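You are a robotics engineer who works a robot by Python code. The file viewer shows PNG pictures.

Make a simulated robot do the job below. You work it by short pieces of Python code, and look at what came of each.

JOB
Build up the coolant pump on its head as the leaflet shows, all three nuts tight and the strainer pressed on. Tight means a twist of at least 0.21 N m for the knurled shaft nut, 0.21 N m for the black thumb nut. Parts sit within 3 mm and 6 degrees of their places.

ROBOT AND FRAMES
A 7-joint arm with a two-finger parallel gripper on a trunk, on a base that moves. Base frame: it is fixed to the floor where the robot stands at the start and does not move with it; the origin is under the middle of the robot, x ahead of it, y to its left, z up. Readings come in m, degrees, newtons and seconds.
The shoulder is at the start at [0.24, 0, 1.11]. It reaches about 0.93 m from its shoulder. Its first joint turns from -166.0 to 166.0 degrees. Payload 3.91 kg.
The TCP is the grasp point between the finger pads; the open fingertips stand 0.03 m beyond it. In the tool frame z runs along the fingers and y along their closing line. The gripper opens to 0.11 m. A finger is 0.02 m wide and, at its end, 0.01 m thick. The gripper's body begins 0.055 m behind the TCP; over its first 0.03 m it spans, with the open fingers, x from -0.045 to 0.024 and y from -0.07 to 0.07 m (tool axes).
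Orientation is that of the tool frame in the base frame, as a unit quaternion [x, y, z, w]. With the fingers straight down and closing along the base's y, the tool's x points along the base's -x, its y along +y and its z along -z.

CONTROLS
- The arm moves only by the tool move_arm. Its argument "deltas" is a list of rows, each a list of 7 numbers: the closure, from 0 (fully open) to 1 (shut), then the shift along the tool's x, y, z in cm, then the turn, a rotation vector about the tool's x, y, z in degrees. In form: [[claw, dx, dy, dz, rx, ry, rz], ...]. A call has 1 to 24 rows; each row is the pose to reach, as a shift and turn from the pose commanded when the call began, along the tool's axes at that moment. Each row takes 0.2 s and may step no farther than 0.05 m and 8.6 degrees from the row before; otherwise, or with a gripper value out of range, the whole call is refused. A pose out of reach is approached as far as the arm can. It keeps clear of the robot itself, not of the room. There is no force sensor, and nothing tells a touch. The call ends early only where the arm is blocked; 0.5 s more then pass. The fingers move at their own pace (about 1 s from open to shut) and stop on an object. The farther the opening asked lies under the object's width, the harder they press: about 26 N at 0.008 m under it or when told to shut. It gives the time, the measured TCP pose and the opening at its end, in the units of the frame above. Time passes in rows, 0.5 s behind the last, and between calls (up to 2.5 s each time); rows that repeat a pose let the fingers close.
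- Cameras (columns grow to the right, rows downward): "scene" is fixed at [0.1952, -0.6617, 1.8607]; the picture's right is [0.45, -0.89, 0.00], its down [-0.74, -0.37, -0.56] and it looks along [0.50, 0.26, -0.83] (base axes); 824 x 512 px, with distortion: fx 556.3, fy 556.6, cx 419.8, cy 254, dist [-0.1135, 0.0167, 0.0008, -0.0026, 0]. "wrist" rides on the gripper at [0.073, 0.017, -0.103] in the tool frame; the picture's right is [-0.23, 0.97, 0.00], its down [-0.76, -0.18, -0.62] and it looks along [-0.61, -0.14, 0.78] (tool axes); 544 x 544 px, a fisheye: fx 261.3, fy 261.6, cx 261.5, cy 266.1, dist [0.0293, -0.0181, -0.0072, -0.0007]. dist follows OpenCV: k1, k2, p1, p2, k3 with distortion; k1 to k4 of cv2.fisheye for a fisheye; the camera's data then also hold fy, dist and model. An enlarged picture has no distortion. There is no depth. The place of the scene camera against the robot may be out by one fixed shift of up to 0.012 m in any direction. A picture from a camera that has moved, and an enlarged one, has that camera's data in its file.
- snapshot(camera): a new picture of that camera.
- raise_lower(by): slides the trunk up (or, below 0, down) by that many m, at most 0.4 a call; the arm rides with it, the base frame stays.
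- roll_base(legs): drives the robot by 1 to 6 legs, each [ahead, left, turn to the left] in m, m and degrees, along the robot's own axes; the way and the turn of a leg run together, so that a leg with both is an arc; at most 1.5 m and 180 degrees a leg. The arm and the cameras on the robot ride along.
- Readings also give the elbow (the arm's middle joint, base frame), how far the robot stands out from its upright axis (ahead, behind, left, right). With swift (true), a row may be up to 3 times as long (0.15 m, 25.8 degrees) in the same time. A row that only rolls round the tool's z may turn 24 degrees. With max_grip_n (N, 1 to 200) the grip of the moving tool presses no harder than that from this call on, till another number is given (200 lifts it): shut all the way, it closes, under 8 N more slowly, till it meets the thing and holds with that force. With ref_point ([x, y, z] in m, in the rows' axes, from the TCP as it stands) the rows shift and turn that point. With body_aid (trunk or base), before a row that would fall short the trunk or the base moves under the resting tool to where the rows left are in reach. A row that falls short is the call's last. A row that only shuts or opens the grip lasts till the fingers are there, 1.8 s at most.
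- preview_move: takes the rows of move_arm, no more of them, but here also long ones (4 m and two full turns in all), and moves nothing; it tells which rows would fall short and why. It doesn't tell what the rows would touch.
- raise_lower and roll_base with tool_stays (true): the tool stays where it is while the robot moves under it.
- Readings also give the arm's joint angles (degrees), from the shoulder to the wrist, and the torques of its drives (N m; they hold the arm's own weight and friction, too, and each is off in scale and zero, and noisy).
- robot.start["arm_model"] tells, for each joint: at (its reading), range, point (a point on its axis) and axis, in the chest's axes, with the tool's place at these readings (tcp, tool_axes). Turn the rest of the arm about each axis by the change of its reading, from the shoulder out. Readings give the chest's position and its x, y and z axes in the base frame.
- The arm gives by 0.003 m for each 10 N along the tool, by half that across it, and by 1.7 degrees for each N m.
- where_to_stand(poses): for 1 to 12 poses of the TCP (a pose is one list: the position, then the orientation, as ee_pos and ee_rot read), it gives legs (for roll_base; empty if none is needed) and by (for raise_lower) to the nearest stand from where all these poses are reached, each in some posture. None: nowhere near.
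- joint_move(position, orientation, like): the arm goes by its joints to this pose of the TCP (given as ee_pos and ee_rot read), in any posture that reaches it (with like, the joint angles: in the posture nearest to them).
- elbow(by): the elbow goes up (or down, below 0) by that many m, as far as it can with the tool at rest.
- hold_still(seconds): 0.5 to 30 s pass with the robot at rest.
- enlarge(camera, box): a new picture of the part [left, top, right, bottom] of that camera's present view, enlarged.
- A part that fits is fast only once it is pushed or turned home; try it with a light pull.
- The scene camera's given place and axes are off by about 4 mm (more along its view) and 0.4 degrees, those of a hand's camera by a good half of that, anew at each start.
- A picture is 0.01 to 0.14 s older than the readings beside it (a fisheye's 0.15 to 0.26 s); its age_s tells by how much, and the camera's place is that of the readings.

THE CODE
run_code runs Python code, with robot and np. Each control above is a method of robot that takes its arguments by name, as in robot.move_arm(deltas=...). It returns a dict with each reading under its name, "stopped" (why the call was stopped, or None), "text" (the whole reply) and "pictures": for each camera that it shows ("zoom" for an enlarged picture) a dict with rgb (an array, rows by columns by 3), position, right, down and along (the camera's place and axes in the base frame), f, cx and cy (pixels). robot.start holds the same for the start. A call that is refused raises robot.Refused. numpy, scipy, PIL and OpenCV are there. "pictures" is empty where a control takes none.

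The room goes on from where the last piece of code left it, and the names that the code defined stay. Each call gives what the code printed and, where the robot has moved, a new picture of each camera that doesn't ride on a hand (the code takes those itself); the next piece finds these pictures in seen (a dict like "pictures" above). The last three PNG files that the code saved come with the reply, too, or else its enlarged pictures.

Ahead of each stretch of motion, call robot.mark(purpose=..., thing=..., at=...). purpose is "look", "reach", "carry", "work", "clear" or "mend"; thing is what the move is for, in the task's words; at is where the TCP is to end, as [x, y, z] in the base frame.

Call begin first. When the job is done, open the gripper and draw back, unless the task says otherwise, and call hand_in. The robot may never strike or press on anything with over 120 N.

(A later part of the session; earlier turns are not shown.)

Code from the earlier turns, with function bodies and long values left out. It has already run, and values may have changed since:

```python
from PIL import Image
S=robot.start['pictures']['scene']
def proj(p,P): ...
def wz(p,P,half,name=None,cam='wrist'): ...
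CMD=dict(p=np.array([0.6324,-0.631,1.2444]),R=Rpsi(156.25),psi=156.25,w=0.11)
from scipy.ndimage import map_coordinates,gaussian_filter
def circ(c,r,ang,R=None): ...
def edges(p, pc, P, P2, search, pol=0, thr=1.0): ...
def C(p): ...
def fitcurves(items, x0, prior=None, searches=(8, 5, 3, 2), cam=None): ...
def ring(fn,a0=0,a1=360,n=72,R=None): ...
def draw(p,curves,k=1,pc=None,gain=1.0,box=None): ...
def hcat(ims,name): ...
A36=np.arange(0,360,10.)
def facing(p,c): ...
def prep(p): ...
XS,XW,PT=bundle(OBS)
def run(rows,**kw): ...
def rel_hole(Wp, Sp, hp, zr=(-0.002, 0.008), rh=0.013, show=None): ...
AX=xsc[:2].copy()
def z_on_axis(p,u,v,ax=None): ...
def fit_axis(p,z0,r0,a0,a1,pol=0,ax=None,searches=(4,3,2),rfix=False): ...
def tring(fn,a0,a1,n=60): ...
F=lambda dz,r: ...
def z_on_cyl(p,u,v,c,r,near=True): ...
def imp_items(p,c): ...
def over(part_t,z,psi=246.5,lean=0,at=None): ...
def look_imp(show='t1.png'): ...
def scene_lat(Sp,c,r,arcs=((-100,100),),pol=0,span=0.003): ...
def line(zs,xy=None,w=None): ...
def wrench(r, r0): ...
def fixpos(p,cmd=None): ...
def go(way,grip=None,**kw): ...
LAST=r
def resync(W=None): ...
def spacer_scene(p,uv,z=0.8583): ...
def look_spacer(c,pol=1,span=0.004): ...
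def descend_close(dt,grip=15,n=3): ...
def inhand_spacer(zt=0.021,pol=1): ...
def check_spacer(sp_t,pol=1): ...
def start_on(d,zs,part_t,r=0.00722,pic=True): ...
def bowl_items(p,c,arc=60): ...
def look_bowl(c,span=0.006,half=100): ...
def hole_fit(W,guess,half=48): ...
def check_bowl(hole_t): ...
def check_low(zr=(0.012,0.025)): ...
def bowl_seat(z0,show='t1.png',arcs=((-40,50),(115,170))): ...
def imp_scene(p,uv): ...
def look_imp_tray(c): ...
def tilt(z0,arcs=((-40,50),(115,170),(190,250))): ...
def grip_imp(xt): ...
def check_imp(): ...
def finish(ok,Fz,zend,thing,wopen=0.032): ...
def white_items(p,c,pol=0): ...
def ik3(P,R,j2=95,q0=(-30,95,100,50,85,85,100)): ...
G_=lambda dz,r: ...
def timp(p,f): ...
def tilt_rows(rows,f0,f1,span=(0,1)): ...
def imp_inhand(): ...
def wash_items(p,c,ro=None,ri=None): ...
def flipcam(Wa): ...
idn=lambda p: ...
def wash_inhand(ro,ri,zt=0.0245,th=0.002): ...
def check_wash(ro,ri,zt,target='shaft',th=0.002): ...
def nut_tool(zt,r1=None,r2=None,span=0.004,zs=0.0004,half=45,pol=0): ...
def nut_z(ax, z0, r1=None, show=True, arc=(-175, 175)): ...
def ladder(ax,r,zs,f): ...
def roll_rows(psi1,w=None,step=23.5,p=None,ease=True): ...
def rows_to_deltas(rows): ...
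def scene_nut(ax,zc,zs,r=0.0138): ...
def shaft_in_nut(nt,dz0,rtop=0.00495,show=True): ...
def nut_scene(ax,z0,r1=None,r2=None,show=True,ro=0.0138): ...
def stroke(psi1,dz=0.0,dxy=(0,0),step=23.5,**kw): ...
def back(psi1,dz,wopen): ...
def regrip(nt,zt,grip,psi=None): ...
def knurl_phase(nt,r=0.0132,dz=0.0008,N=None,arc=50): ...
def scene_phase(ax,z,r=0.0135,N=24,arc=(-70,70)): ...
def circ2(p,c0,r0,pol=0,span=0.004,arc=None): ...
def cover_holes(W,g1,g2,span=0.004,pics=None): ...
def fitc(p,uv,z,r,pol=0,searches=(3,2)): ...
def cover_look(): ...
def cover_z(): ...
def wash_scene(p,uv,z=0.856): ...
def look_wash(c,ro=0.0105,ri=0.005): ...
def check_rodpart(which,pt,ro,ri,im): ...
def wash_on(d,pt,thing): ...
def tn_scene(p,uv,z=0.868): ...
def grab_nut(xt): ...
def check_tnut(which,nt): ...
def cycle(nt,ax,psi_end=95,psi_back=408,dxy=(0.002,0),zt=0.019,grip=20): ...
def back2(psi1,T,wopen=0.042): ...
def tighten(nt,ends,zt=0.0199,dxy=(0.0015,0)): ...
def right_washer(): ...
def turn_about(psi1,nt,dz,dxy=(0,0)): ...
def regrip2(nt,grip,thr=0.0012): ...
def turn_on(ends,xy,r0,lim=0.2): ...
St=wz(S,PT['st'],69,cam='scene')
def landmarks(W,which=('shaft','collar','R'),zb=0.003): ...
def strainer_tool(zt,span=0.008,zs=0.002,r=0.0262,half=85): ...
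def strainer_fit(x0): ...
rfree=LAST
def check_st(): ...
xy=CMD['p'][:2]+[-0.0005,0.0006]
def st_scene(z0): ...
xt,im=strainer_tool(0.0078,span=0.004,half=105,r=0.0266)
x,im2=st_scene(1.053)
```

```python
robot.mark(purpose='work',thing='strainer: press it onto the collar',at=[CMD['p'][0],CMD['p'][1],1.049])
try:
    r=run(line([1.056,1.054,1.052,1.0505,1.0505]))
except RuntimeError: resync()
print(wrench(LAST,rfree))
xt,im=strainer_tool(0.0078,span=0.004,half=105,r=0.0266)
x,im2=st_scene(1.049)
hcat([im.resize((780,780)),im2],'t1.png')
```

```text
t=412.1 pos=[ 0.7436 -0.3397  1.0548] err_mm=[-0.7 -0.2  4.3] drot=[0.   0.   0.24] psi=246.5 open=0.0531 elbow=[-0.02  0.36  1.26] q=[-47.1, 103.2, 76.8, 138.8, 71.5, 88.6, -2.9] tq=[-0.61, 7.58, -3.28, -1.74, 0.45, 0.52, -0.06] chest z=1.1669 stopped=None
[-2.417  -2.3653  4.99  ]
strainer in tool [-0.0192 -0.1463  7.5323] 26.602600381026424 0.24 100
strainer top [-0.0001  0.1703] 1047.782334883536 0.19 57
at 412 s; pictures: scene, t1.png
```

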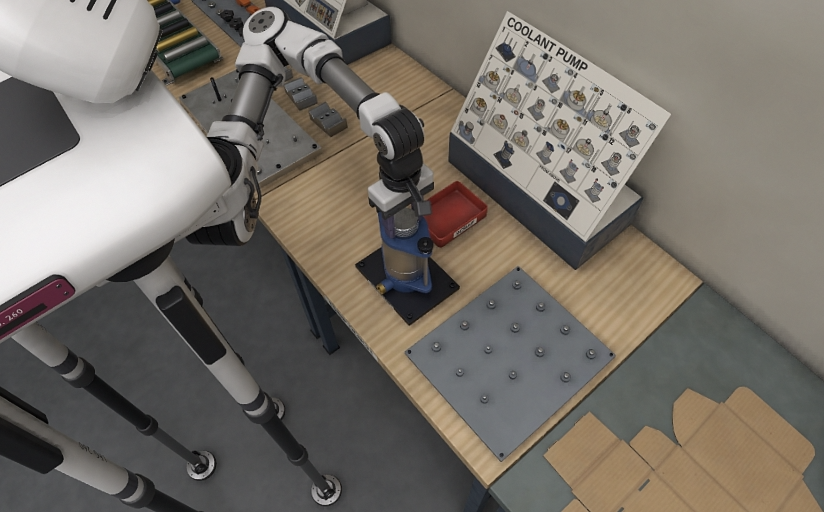

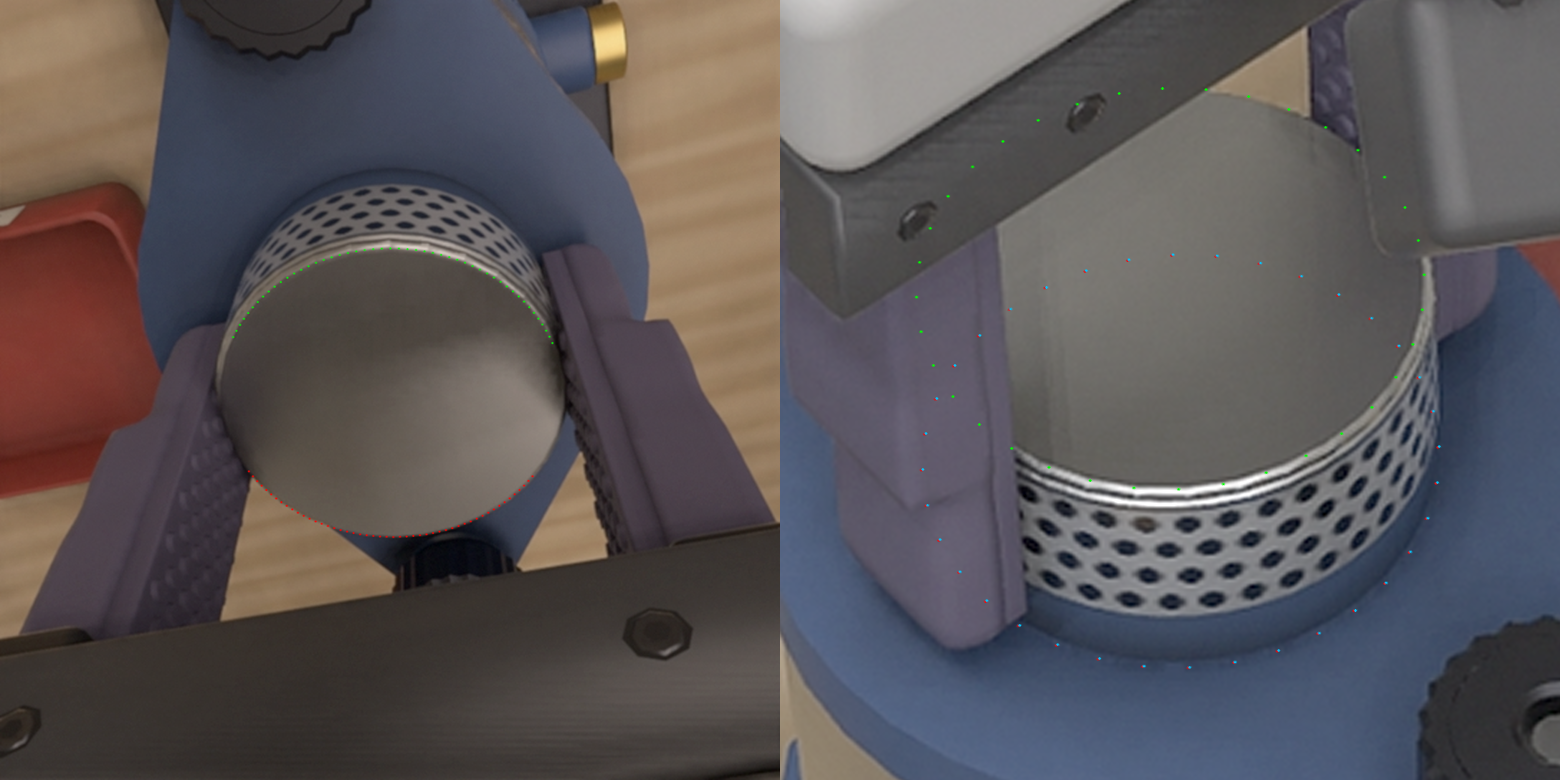

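```python
try:
    r=run(line([1.049,1.0478,1.047,1.047],CMD['p'][:2]+[-0.0003,-0.0002]))
except RuntimeError: resync()
print(wrench(LAST,rfree))
xt,im=strainer_tool(0.0078,span=0.004,half=105,r=0.0266)
x,im2=st_scene(1.047)
hcat([im.resize((780,780)),im2],'t1.png')
```

```text
t=413.0 pos=[ 0.7435 -0.3396  1.0547] err_mm=[-0.5  0.1  7.7] drot=[-0.03 -0.16  0.24] psi=246.5 open=0.0531 elbow=[-0.02  0.36  1.26] q=[-47.0, 103.2, 76.8, 138.7, 71.6, 88.6, -3.0] tq=[0.75, 6.63, -1.17, -0.14, -0.07, -0.44, 0.0] chest z=1.1666 stopped=None
[ 1.7125  0.6345 13.604 ]
strainer in tool [-0.0136 -0.1491  7.5233] 26.602676424441245 0.24 100
strainer top [0.0012 0.194 ] 1047.710033746793 0.19 57
at 413 s; pictures: scene, t1.png
```

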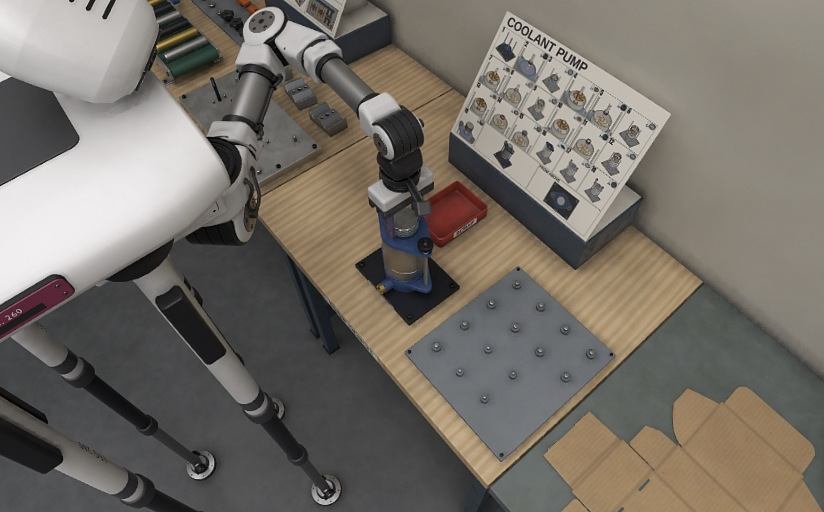

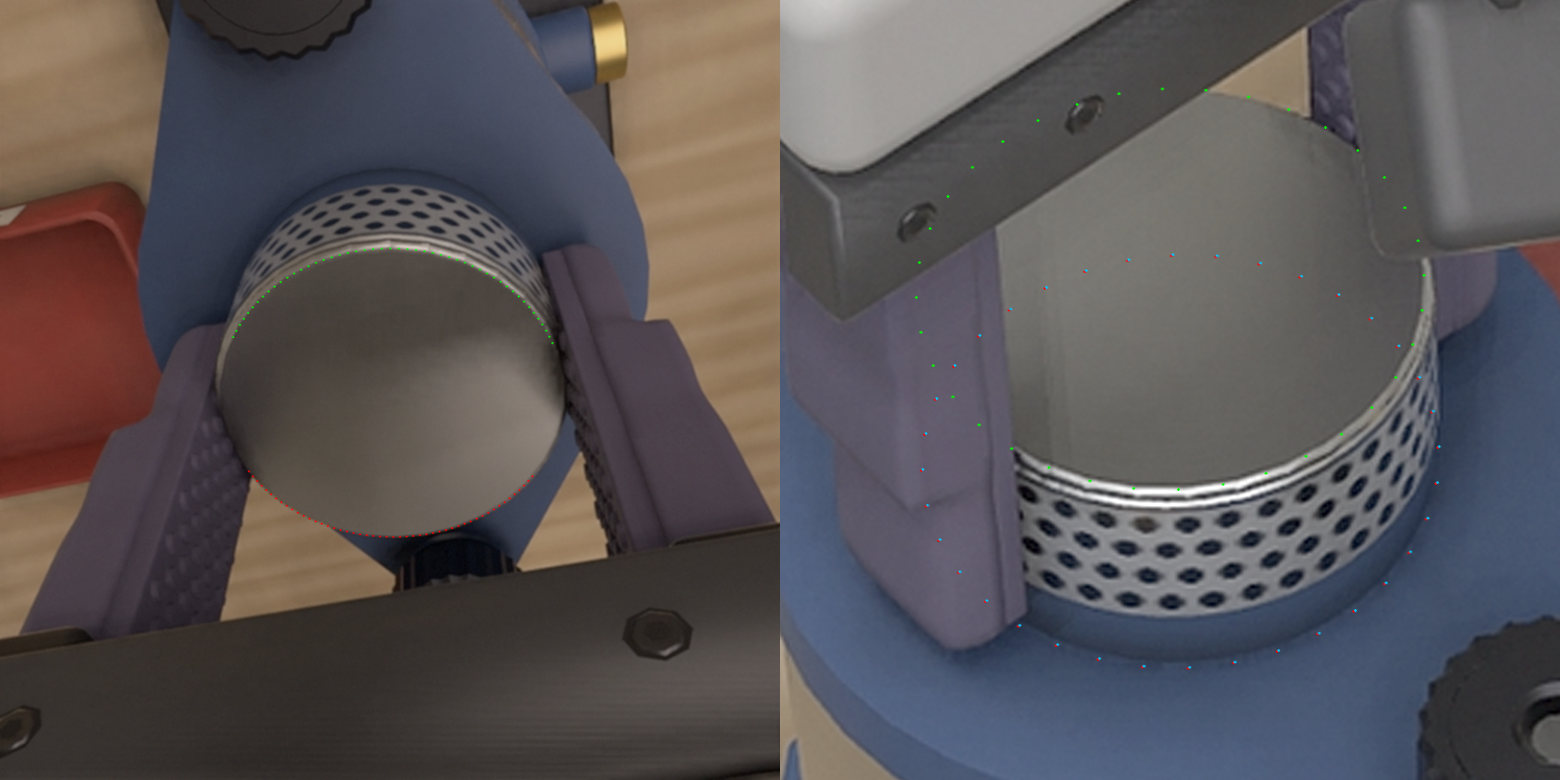

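```python
def st_profile(Sp,c,ztop,label):
    fs=facing(Sp,np.r_[c,ztop]);G=prep(Sp);G=(G[0]+G[1]+G[2])/3
    a=np.linspace(fs-12,fs+35,60);zs=np.arange(0.003,-0.036,-0.0002)
    pr=np.array([map_coordinates(G,proj(C(Sp),circ(np.r_[c,ztop+z],0.027,a)).T[::-1],order=1).mean() for z in zs]);return zs,pr
fs=facing(St,PT['st'])
it=[(St,ring(lambda x:(x[:3],0.0266),fs+100,fs+260),0),(St,ring(lambda x:(x[:3],0.0264),fs-70,fs+70),1)]
xs,e,k=fitcurves(it,[0.7259,-0.5845,0.8755],searches=(3,2,1.5),prior=[1,1,1e-6]);print(xs,e)
z1,p1=st_profile(St,xs[:2],xs[2],'tray')
Sp=wz(S,[*AX,1.04],69,cam='scene');z2,p2=st_profile(Sp,x[:2],x[2],'pump')
for z,a,b in zip(z1[::2],p1[::2],p2[::2]):
    if z<-0.019 or z>-0.003: print(round(z*1000,1),round(a,1),round(b,1))
```

```text
[ 0.7257 -0.5846  0.8755] 0.5685714925927471
3.0 155.8 114.5
2.6 156.8 114.2
2.2 160.6 113.9
1.8 168.5 116.1
1.4 180.0 126.7
1.0 192.7 150.3
0.6 200.5 177.2
0.2 200.8 191.9
-0.2 191.5 183.7
-0.6 177.8 161.1
-1.0 166.4 149.1
-1.4 161.4 158.4
-1.8 165.0 176.3
-2.2 170.8 178.1
-2.6 172.6 157.6
-19.0 130.9 93.8
-19.4 122.6 93.4
-19.8 116.9 100.0
-20.2 116.2 111.7
-20.6 119.3 123.7
-21.0 125.6 129.0
-21.4 132.2 124.6
-21.8 136.3 113.9
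-22.2 137.1 103.5
-22.6 134.2 97.8
-23.0 129.9 95.9
-23.4 125.6 95.3
-23.8 122.3 94.8
-24.2 120.4 94.0
-24.6 119.0 93.1
-25.0 117.9 92.1
-25.4 116.7 91.0
-25.8 115.3 89.7
-26.2 113.9 88.5
-26.6 112.3 87.1
-27.0 110.6 85.6
-27.4 109.0 84.1
-27.8 107.3 82.6
-28.2 105.7 81.1
-28.6 104.2 79.8
-29.0 103.2 79.2
-29.4 103.2 80.2
-29.8 104.8 82.8
-30.2 108.2 86.2
-30.6 112.8 89.1
-31.0 117.5 91.3
-31.4 121.4 93.2
-31.8 124.3 95.1
-32.2 126.1 96.9
-32.6 127.4 98.5
-33.0 128.4 99.8
-33.4 129.6 100.9
-33.8 130.8 101.8
-34.2 131.9 102.5
-34.6 133.0 103.1
-35.0 134.0 103.7
-35.4 134.9 104.3
-35.8 135.6 104.8
at 413 s; pictures: 928_zoom.png
```

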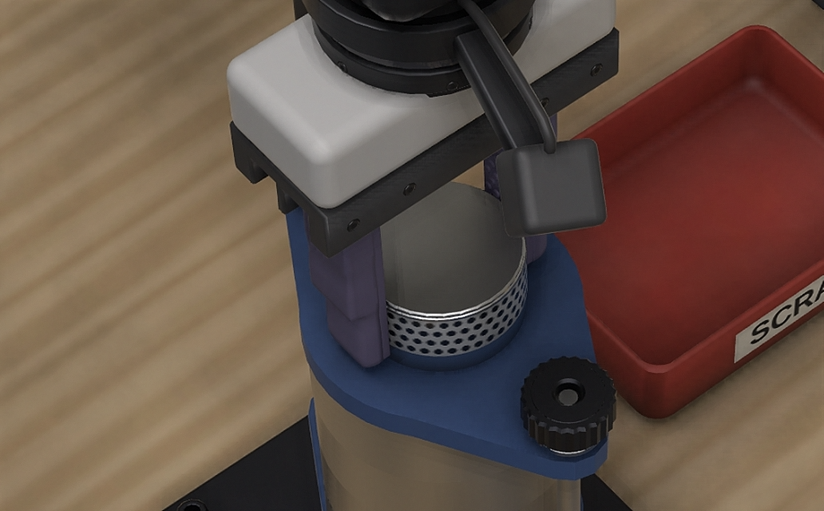

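```python
robot.mark(purpose='work',thing='strainer: try it with a light pull',at=[CMD['p'][0],CMD['p'][1],1.0555])
try:
    r=run(line([1.0505,1.0535,1.0555,1.0555,1.0555]))
except RuntimeError: resync()
print(wrench(LAST,rfree))
xt,im=strainer_tool(0.0078,span=0.004,half=105,r=0.0266)
x,im2=st_scene(1.048)
hcat([im.resize((780,780)),im2],'t1.png')
```

```text
t=414.1 pos=[ 0.7436 -0.3397  1.0548] err_mm=[-0.4 -0.  -0.7] drot=[-0.03 -0.16  0.24] psi=246.5 open=0.0531 elbow=[-0.02  0.36  1.26] q=[-47.1, 103.3, 76.6, 138.9, 71.4, 88.6, -3.0] tq=[0.04, 7.43, -5.44, -2.98, 0.16, -0.02, -0.02] chest z=1.1662 stopped=None
[-0.385  -0.4414 -2.1131]
strainer in tool [-0.0178 -0.1657  7.52  ] 26.602703798432817 0.22 100
strainer top [-0.0014  0.1502] 1047.7794264436905 0.21 57
at 414 s; pictures: scene, t1.png
```

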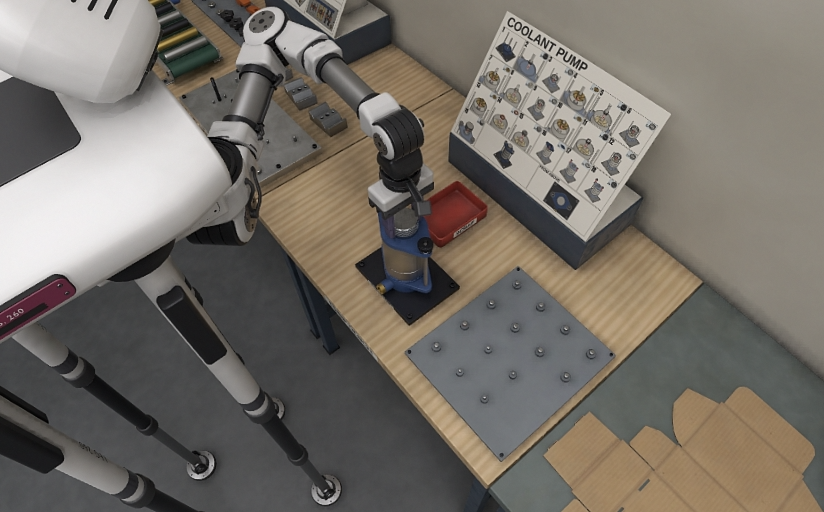

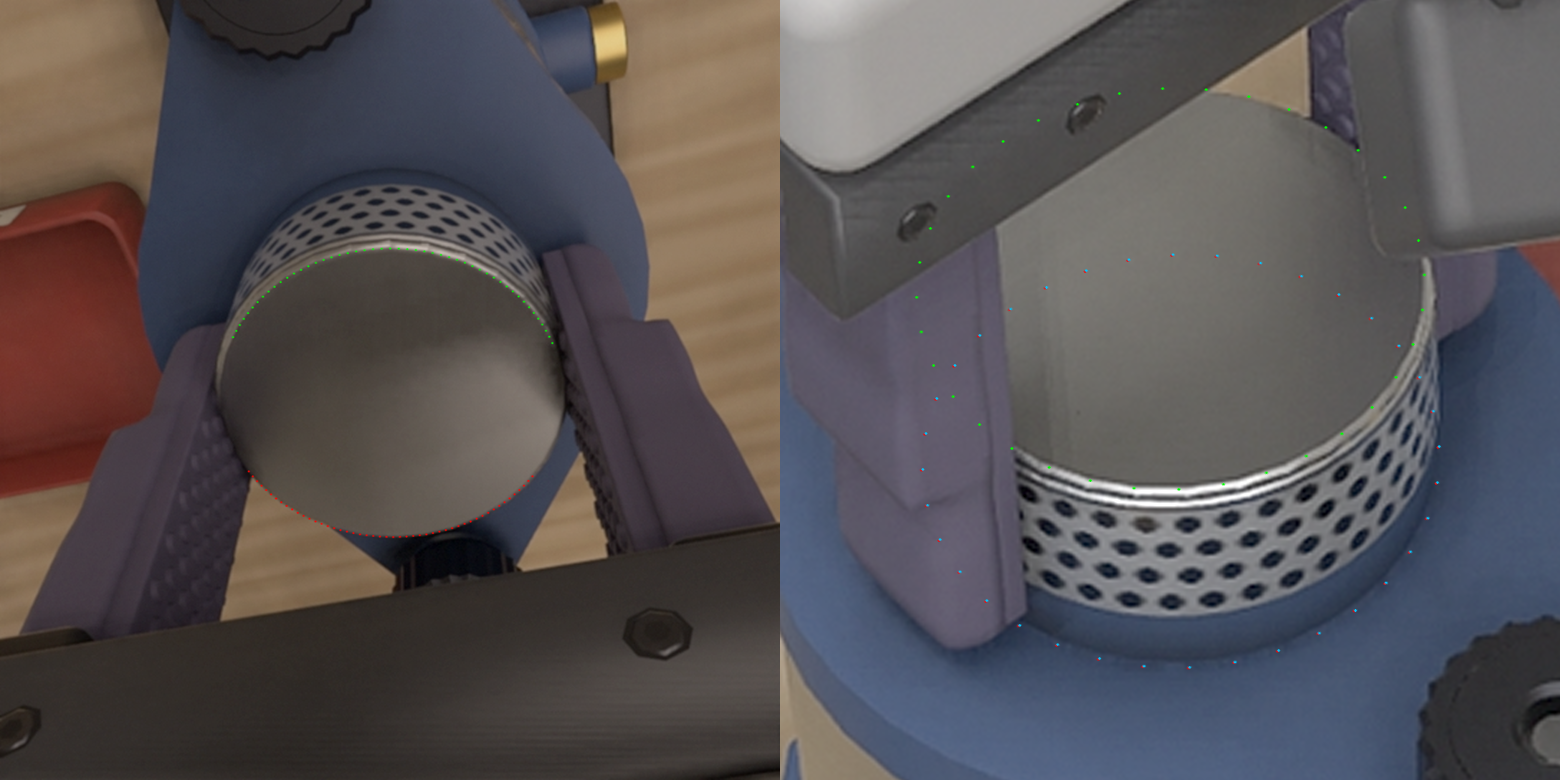

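```python
try:
    r=run(line([1.0572,1.0572,1.0572]))
except RuntimeError: resync()
print(wrench(LAST,rfree))
xt,im=strainer_tool(0.0078,span=0.004,half=105,r=0.0266)
x,im2=st_scene(1.048)
hcat([im.resize((780,780)),im2],'t1.png')
```

```text
t=414.8 pos=[ 0.7446 -0.3392  1.0567] err_mm=[ 0.6  0.5 -0.5] drot=[-0.16  0.03  0.15] psi=246.5 open=0.0531 elbow=[-0.02  0.36  1.26] q=[-47.3, 103.3, 76.1, 138.7, 71.0, 88.8, -2.8] tq=[-0.83, 7.78, -4.8, -3.09, 0.36, 0.51, 0.03] chest z=1.1665 stopped=None
[-2.4232 -2.3672 -1.0067]
strainer in tool [-0.0022 -0.1496  7.471 ] 26.603092676861742 0.28 100
strainer top [2.6503 1.7305] 1047.5110855543342 0.15 58
at 415 s; pictures: scene, t1.png
```

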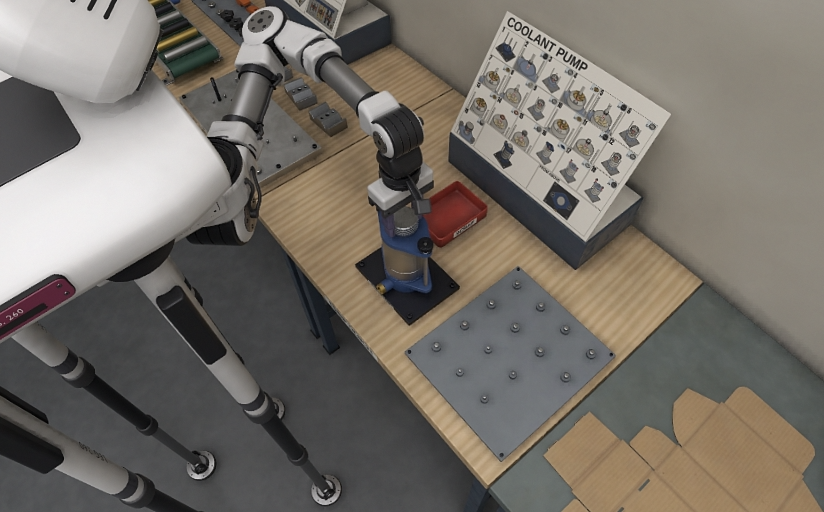

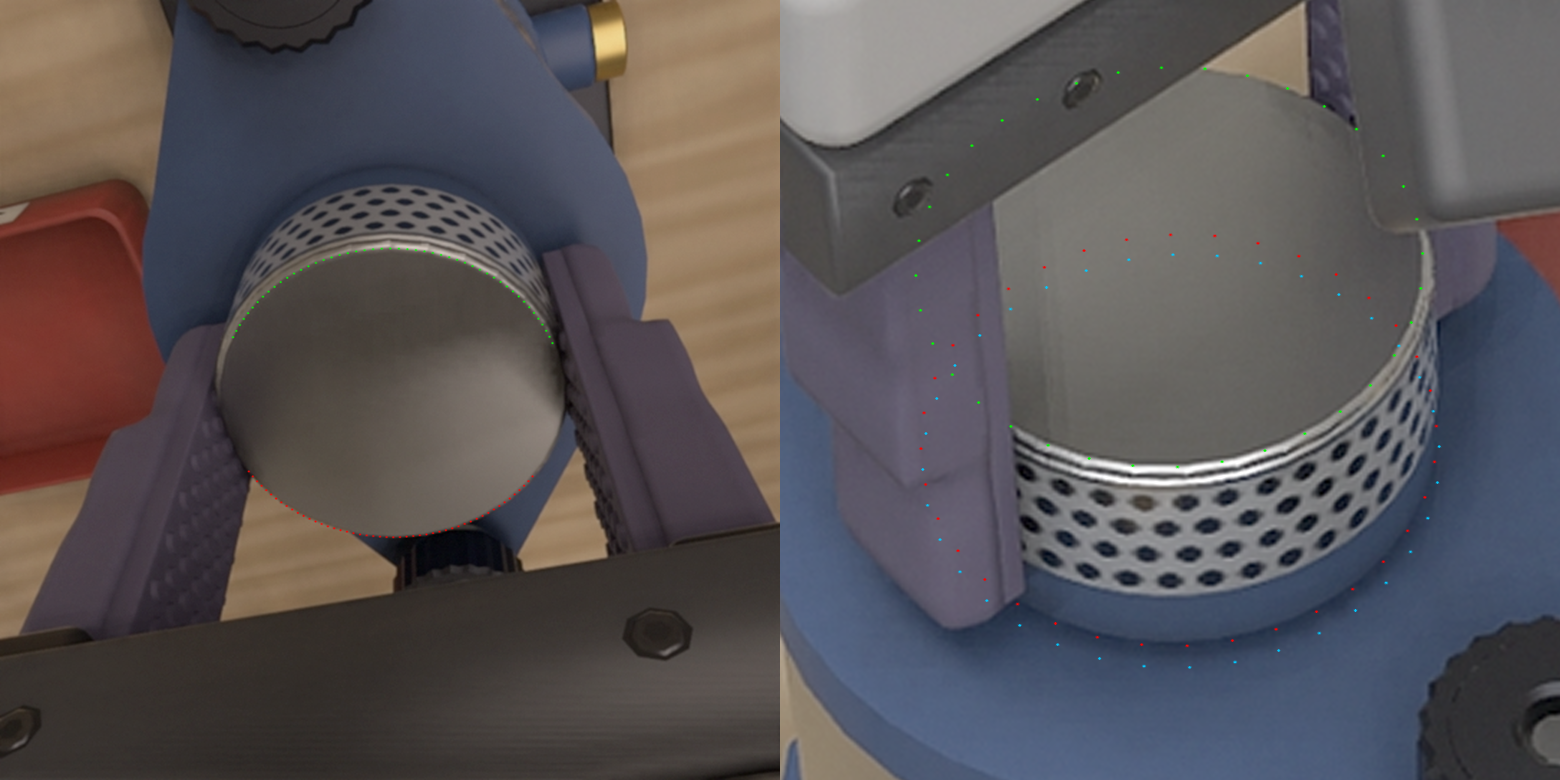

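```python
import os,glob
fl=sorted(glob.glob('*.png'),key=os.path.getmtime);print(os.getcwd(),len(fl),fl[-12:])
Sp=wz(S,[*AX,1.02],69,cam='scene');fs=facing(Sp,np.r_[AX,1.018]);print(fs)
hcat([draw(Sp,[circ(np.r_[AX,1.018],r_,np.arange(0,360,5)) for r_ in (0.043,0.046)],2,gain=1.5,box=(230,110,680,500))],'t1.png')
```

```text
/workdir/runs/start0 17 ['m2.png', 'm3.png', 'm4.png', 'o.png', 'none.png', 's1.png', 'l1.png', 'l2.png', 'w.png', 't2.png', 't3.png', 't1.png']
-149.39705977569588
at 415 s; pictures: t1.png
```

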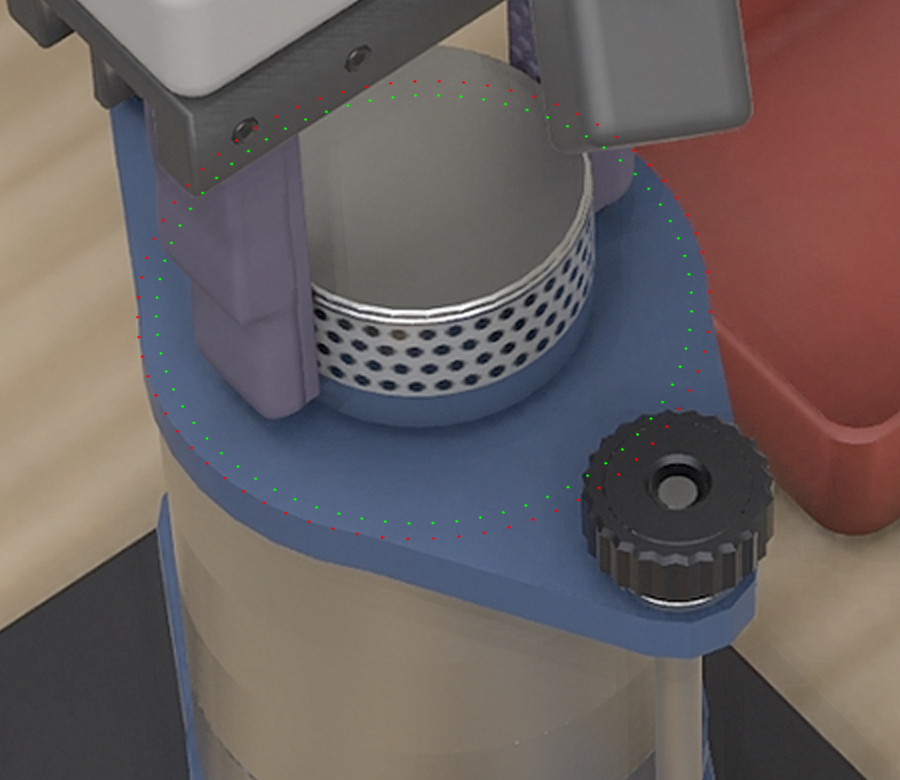

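```python
it=[(Sp,ring(lambda x:(x[:3],x[3]),156.4-5,156.4+36,40),0),(Sp,ring(lambda x:(x[:3],x[3]),-23.6-35,-23.6+12,40),0)]
c0=np.r_[AX+[0,0.00017],1.018,0.045]
y,e,k=fitcurves(it,c0,searches=(3,2,1.5),prior=[0.0002,0.0002,1,1]);print((y[:2]-AX)*1000,y[2:]*1000,e,k)
hcat([draw(Sp,[i[1](y)[0][::2] for i in it],3,gain=1.5,box=(280,160,610,410))],'t1.png')
```

```text
[0.0102 0.1524] [1017.958    45.8704] 0.11753702094950497 80
at 415 s; pictures: t1.png
```

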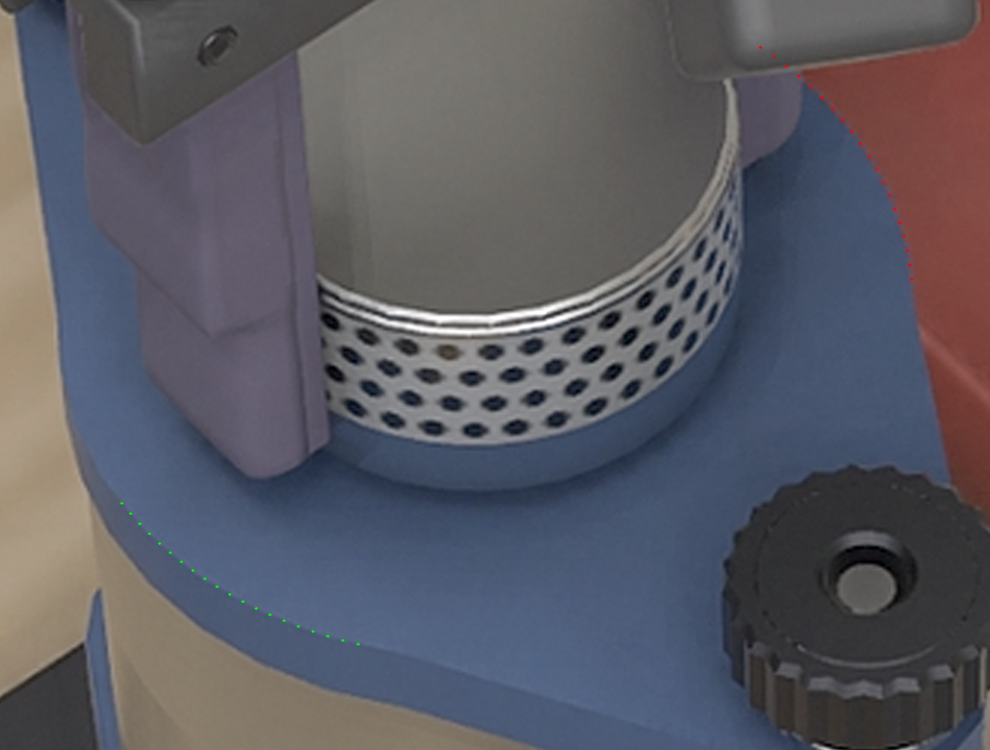

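```python
def st_scene(z0):
    Sp=wz(S,[*AX,1.04],69,cam='scene');fs=facing(Sp,np.r_[AX,1.04]);u,v=proj(C(Sp),np.r_[AX,1.04]);c=AX+[0,0.00015]
    it=[(Sp,ring(lambda x:(x[:3],0.0264),fs-25,fs+70,40),1),(Sp,ring(lambda x:(x[:3],0.0266),fs+140,fs+175,20),0)]
    best=None
    for zz in np.arange(z0-0.006,z0+0.0061,0.0004):
        sc=sum(edges(Sp,C(Sp),*i[1](np.r_[c,zz]),1.0,i[2],6.0)[2].sum() for i in it)
        if best is None or sc>best[0]: best=(sc,zz)
    x,e,k=fitcurves(it,[*c,best[1]],searches=(1.5,1.2,1.2),prior=[1e-6,1e-6,1]);print('strainer top',x[2]*1000,round(e,2),k)
    return x,draw(Sp,[circ(x,0.0266,A36),circ(x-[0,0,0.030],0.027,A36),circ(np.r_[c,1.0178],0.027,A36)],3,gain=1.5,box=[int(q) for q in (u-130,v-110,u+130,v+150)])
x,im1=st_scene(1.050)
robot.mark(purpose='mend',thing='strainer: press it home again',at=[CMD['p'][0],CMD['p'][1],1.046])
try:
    r=run(line([1.0555,1.054,1.0535,1.0535]))
except RuntimeError: resync()
print(wrench(LAST,rfree))
x,im2=st_scene(1.049)
hcat([im1,im2],'t1.png')
```

```text
strainer top 1051.5624697668645 0.24 58
t=415.7 pos=[ 0.7451 -0.3394  1.0548] err_mm=[1.1 0.3 1.3] drot=[-0.03 -0.16  0.24] psi=246.5 open=0.0531 elbow=[-0.02  0.36  1.25] q=[-47.1, 103.3, 76.6, 138.8, 71.4, 88.6, -3.0] tq=[0.78, 7.58, -4.85, -2.32, 0.17, -0.07, -0.03] chest z=1.1664 stopped=None
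[ 0.013  -0.1643  0.2411]
strainer top 1048.3355610624355 0.21 57
at 416 s; pictures: scene, t1.png
```

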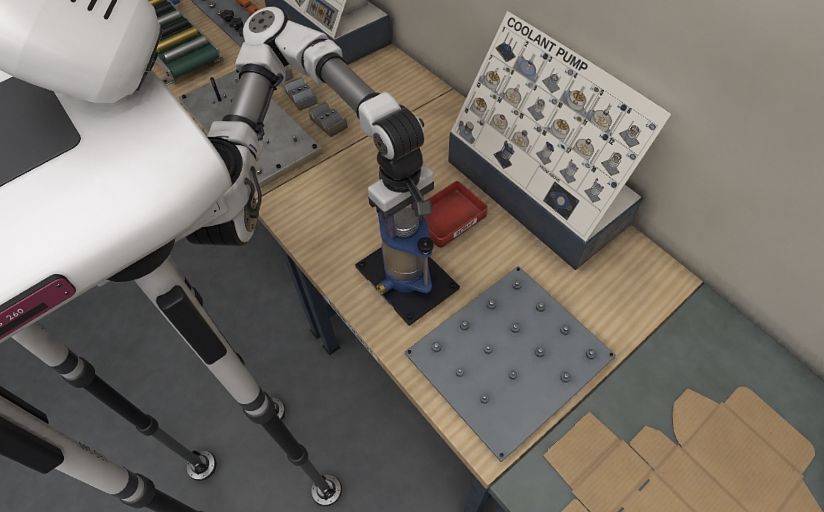

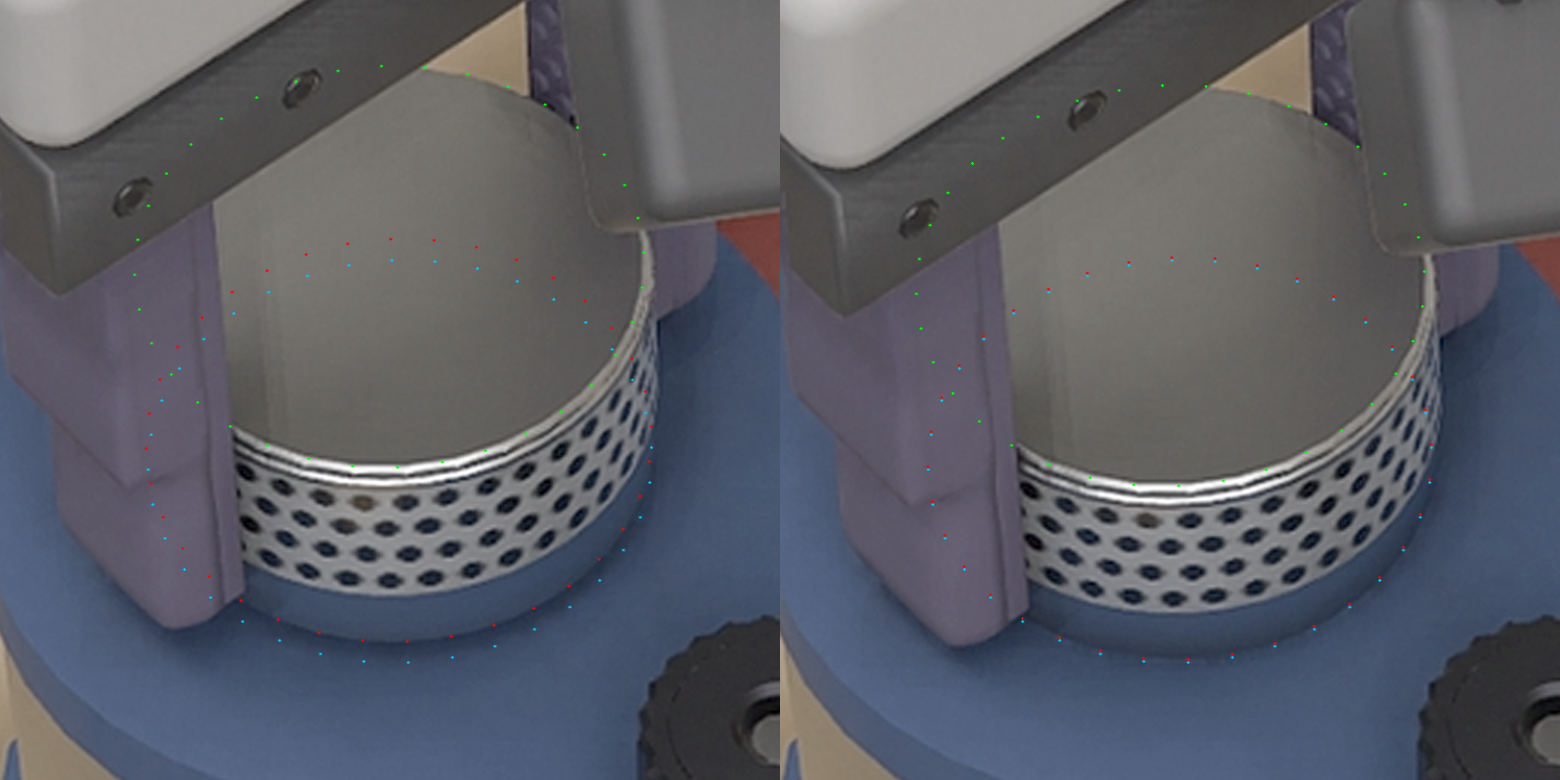

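```python
try:
    r=run(line([1.051,1.0485,1.047,1.0463,1.0463,1.0463]))
    print('press',wrench(LAST,rfree));x,im1=st_scene(1.048)
    robot.mark(purpose='work',thing='strainer: try it with a light pull',at=[CMD['p'][0],CMD['p'][1],1.055])
    r=run(line([1.050,1.053,1.0548,1.055,1.055]))
    print('pull',wrench(LAST,rfree));x,im2=st_scene(1.049)
    hcat([im1,im2],'t1.png')
except RuntimeError: resync();x,im1=st_scene(1.049);hcat([im1],'t1.png')
```

```text
t=417.0 pos=[ 0.745  -0.3395  1.0544] err_mm=[1.  0.2 8.1] drot=[-0.03 -0.16  0.24] psi=246.5 open=0.0531 elbow=[-0.02  0.36  1.26] q=[-47.0, 103.2, 76.9, 138.7, 71.6, 88.6, -2.9] tq=[0.59, 6.33, -1.66, -0.07, -0.03, -0.38, 0.01] chest z=1.1671 stopped=None
press [ 1.5924  0.4154 12.4202]
strainer top 1047.8118345462428 0.26 56
t=418.1 pos=[ 0.7451 -0.3404  1.0549] err_mm=[ 1.1 -0.7 -0.1] drot=[-0.13 -0.22  0.24] psi=246.5 open=0.0531 elbow=[-0.02  0.36  1.25] q=[-47.1, 103.4, 76.5, 138.8, 71.3, 88.6, -3.0] tq=[0.17, 7.46, -5.02, -2.47, 0.05, -0.05, 0.01] chest z=1.1651 stopped=None
pull [ 0.2188 -0.6064 -0.6746]
strainer top 1048.9297111037724 0.23 57
at 418 s; pictures: scene, t1.png
```

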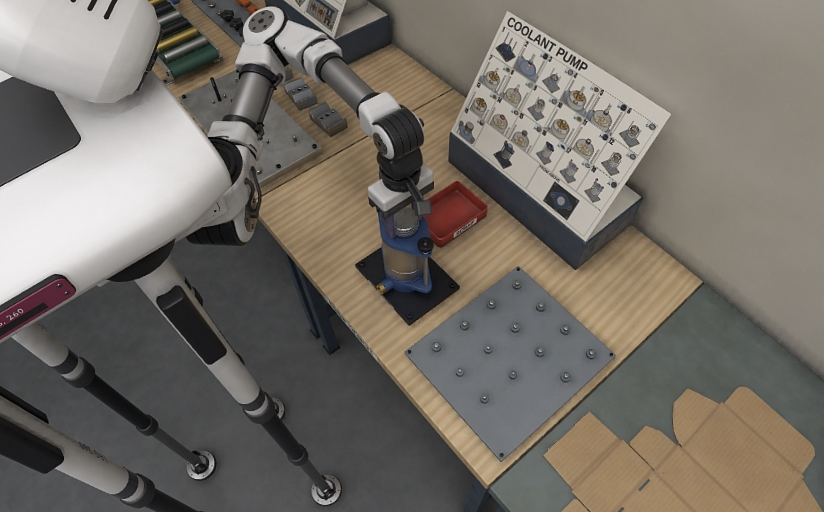

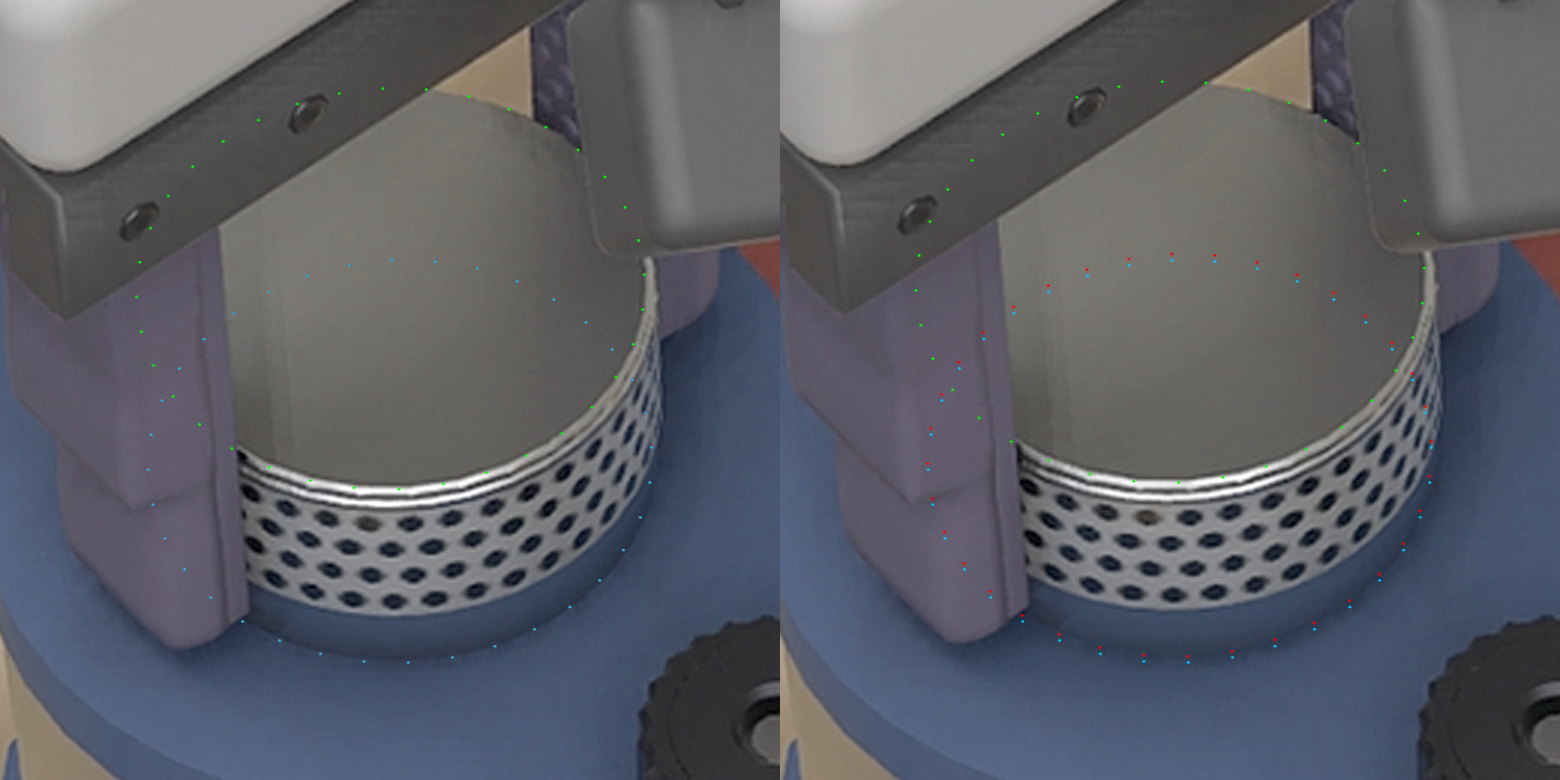

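```python
robot.mark(purpose='work',thing='strainer: press it onto the collar',at=[CMD['p'][0],CMD['p'][1],1.0535])
try:
    r=run(line([1.052,1.048,1.044,1.041,1.0405,1.0405]))
except RuntimeError: resync()
print('press',wrench(LAST,rfree));x,im2=st_scene(1.048)
xt,im=strainer_tool(0.0078,span=0.004,half=105,r=0.0266)
hcat([im.resize((780,780)),im2],'t1.png')
```

```text
t=419.4 pos=[ 0.7447 -0.3395  1.0498] err_mm=[0.7 0.2 9.3] drot=[-0.16  0.03  0.09] psi=246.5 open=0.0536 elbow=[-0.01  0.36  1.26] q=[-47.0, 102.9, 77.6, 138.9, 72.2, 88.1, -2.9] tq=[0.73, 6.69, -0.89, 0.12, 0.36, -0.55, -0.11] chest z=1.1666 stopped=None
press [ 0.5106  1.8637 15.8706]
strainer top 1047.4060824874591 0.16 52
strainer in tool [0.0226 0.0591 3.0217] 26.602000096055175 0.25 70
at 419 s; pictures: scene, t1.png
```

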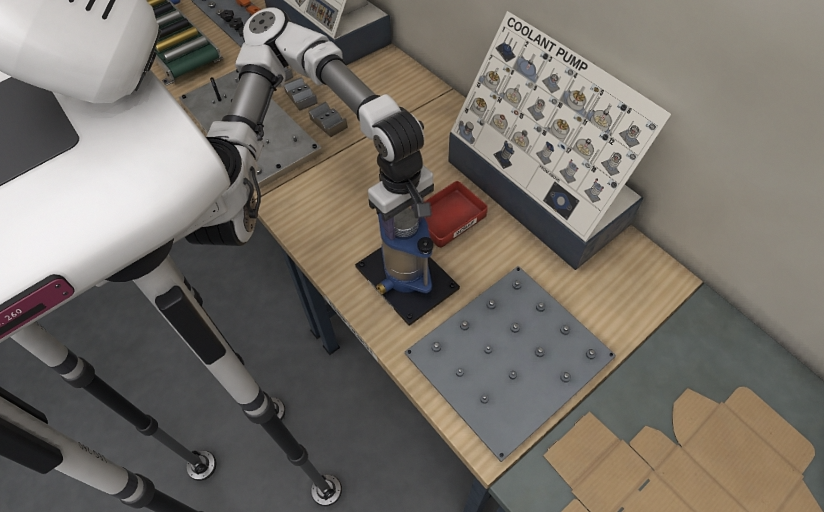

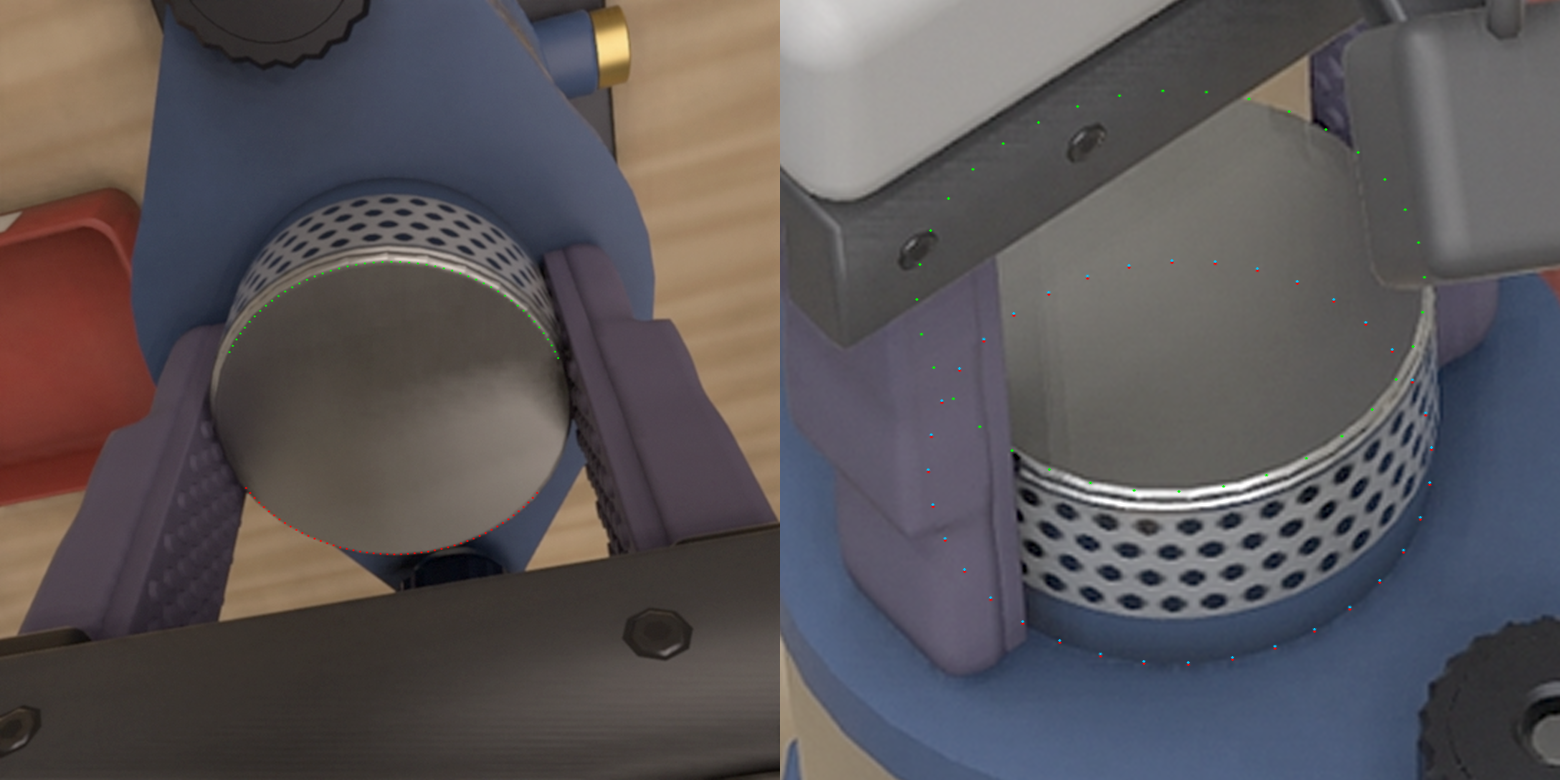

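```python
robot.mark(purpose='work',thing='strainer: try it with a light pull',at=[CMD['p'][0],CMD['p'][1],1.051])
try:
    r=run(line([1.045,1.0485,1.0505,1.0512,1.0512,1.0512]))
except RuntimeError: resync()
print('pull',wrench(LAST,rfree));x,im2=st_scene(1.048)
xt,im=strainer_tool(0.003,span=0.004,half=105,r=0.0266)
hcat([im.resize((780,780)),im2],'t1.png')
```

```text
t=420.7 pos=[ 0.7436 -0.3395  1.0515] err_mm=[-0.4  0.2  0.3] drot=[-0.03 -0.16  0.24] psi=246.5 open=0.0535 elbow=[-0.02  0.36  1.26] q=[-47.1, 103.2, 77.1, 139.1, 71.8, 88.3, -3.1] tq=[0.13, 7.76, -4.93, -2.32, 0.05, -0.09, 0.0] chest z=1.1672 stopped=None
pull [ 0.297  -0.531  -0.4437]
strainer top 1049.49879590187 0.2 52
strainer in tool [ 0.1931 -0.1048  2.7621] 26.6022412706687 0.2 100
at 421 s; pictures: scene, t1.png
```

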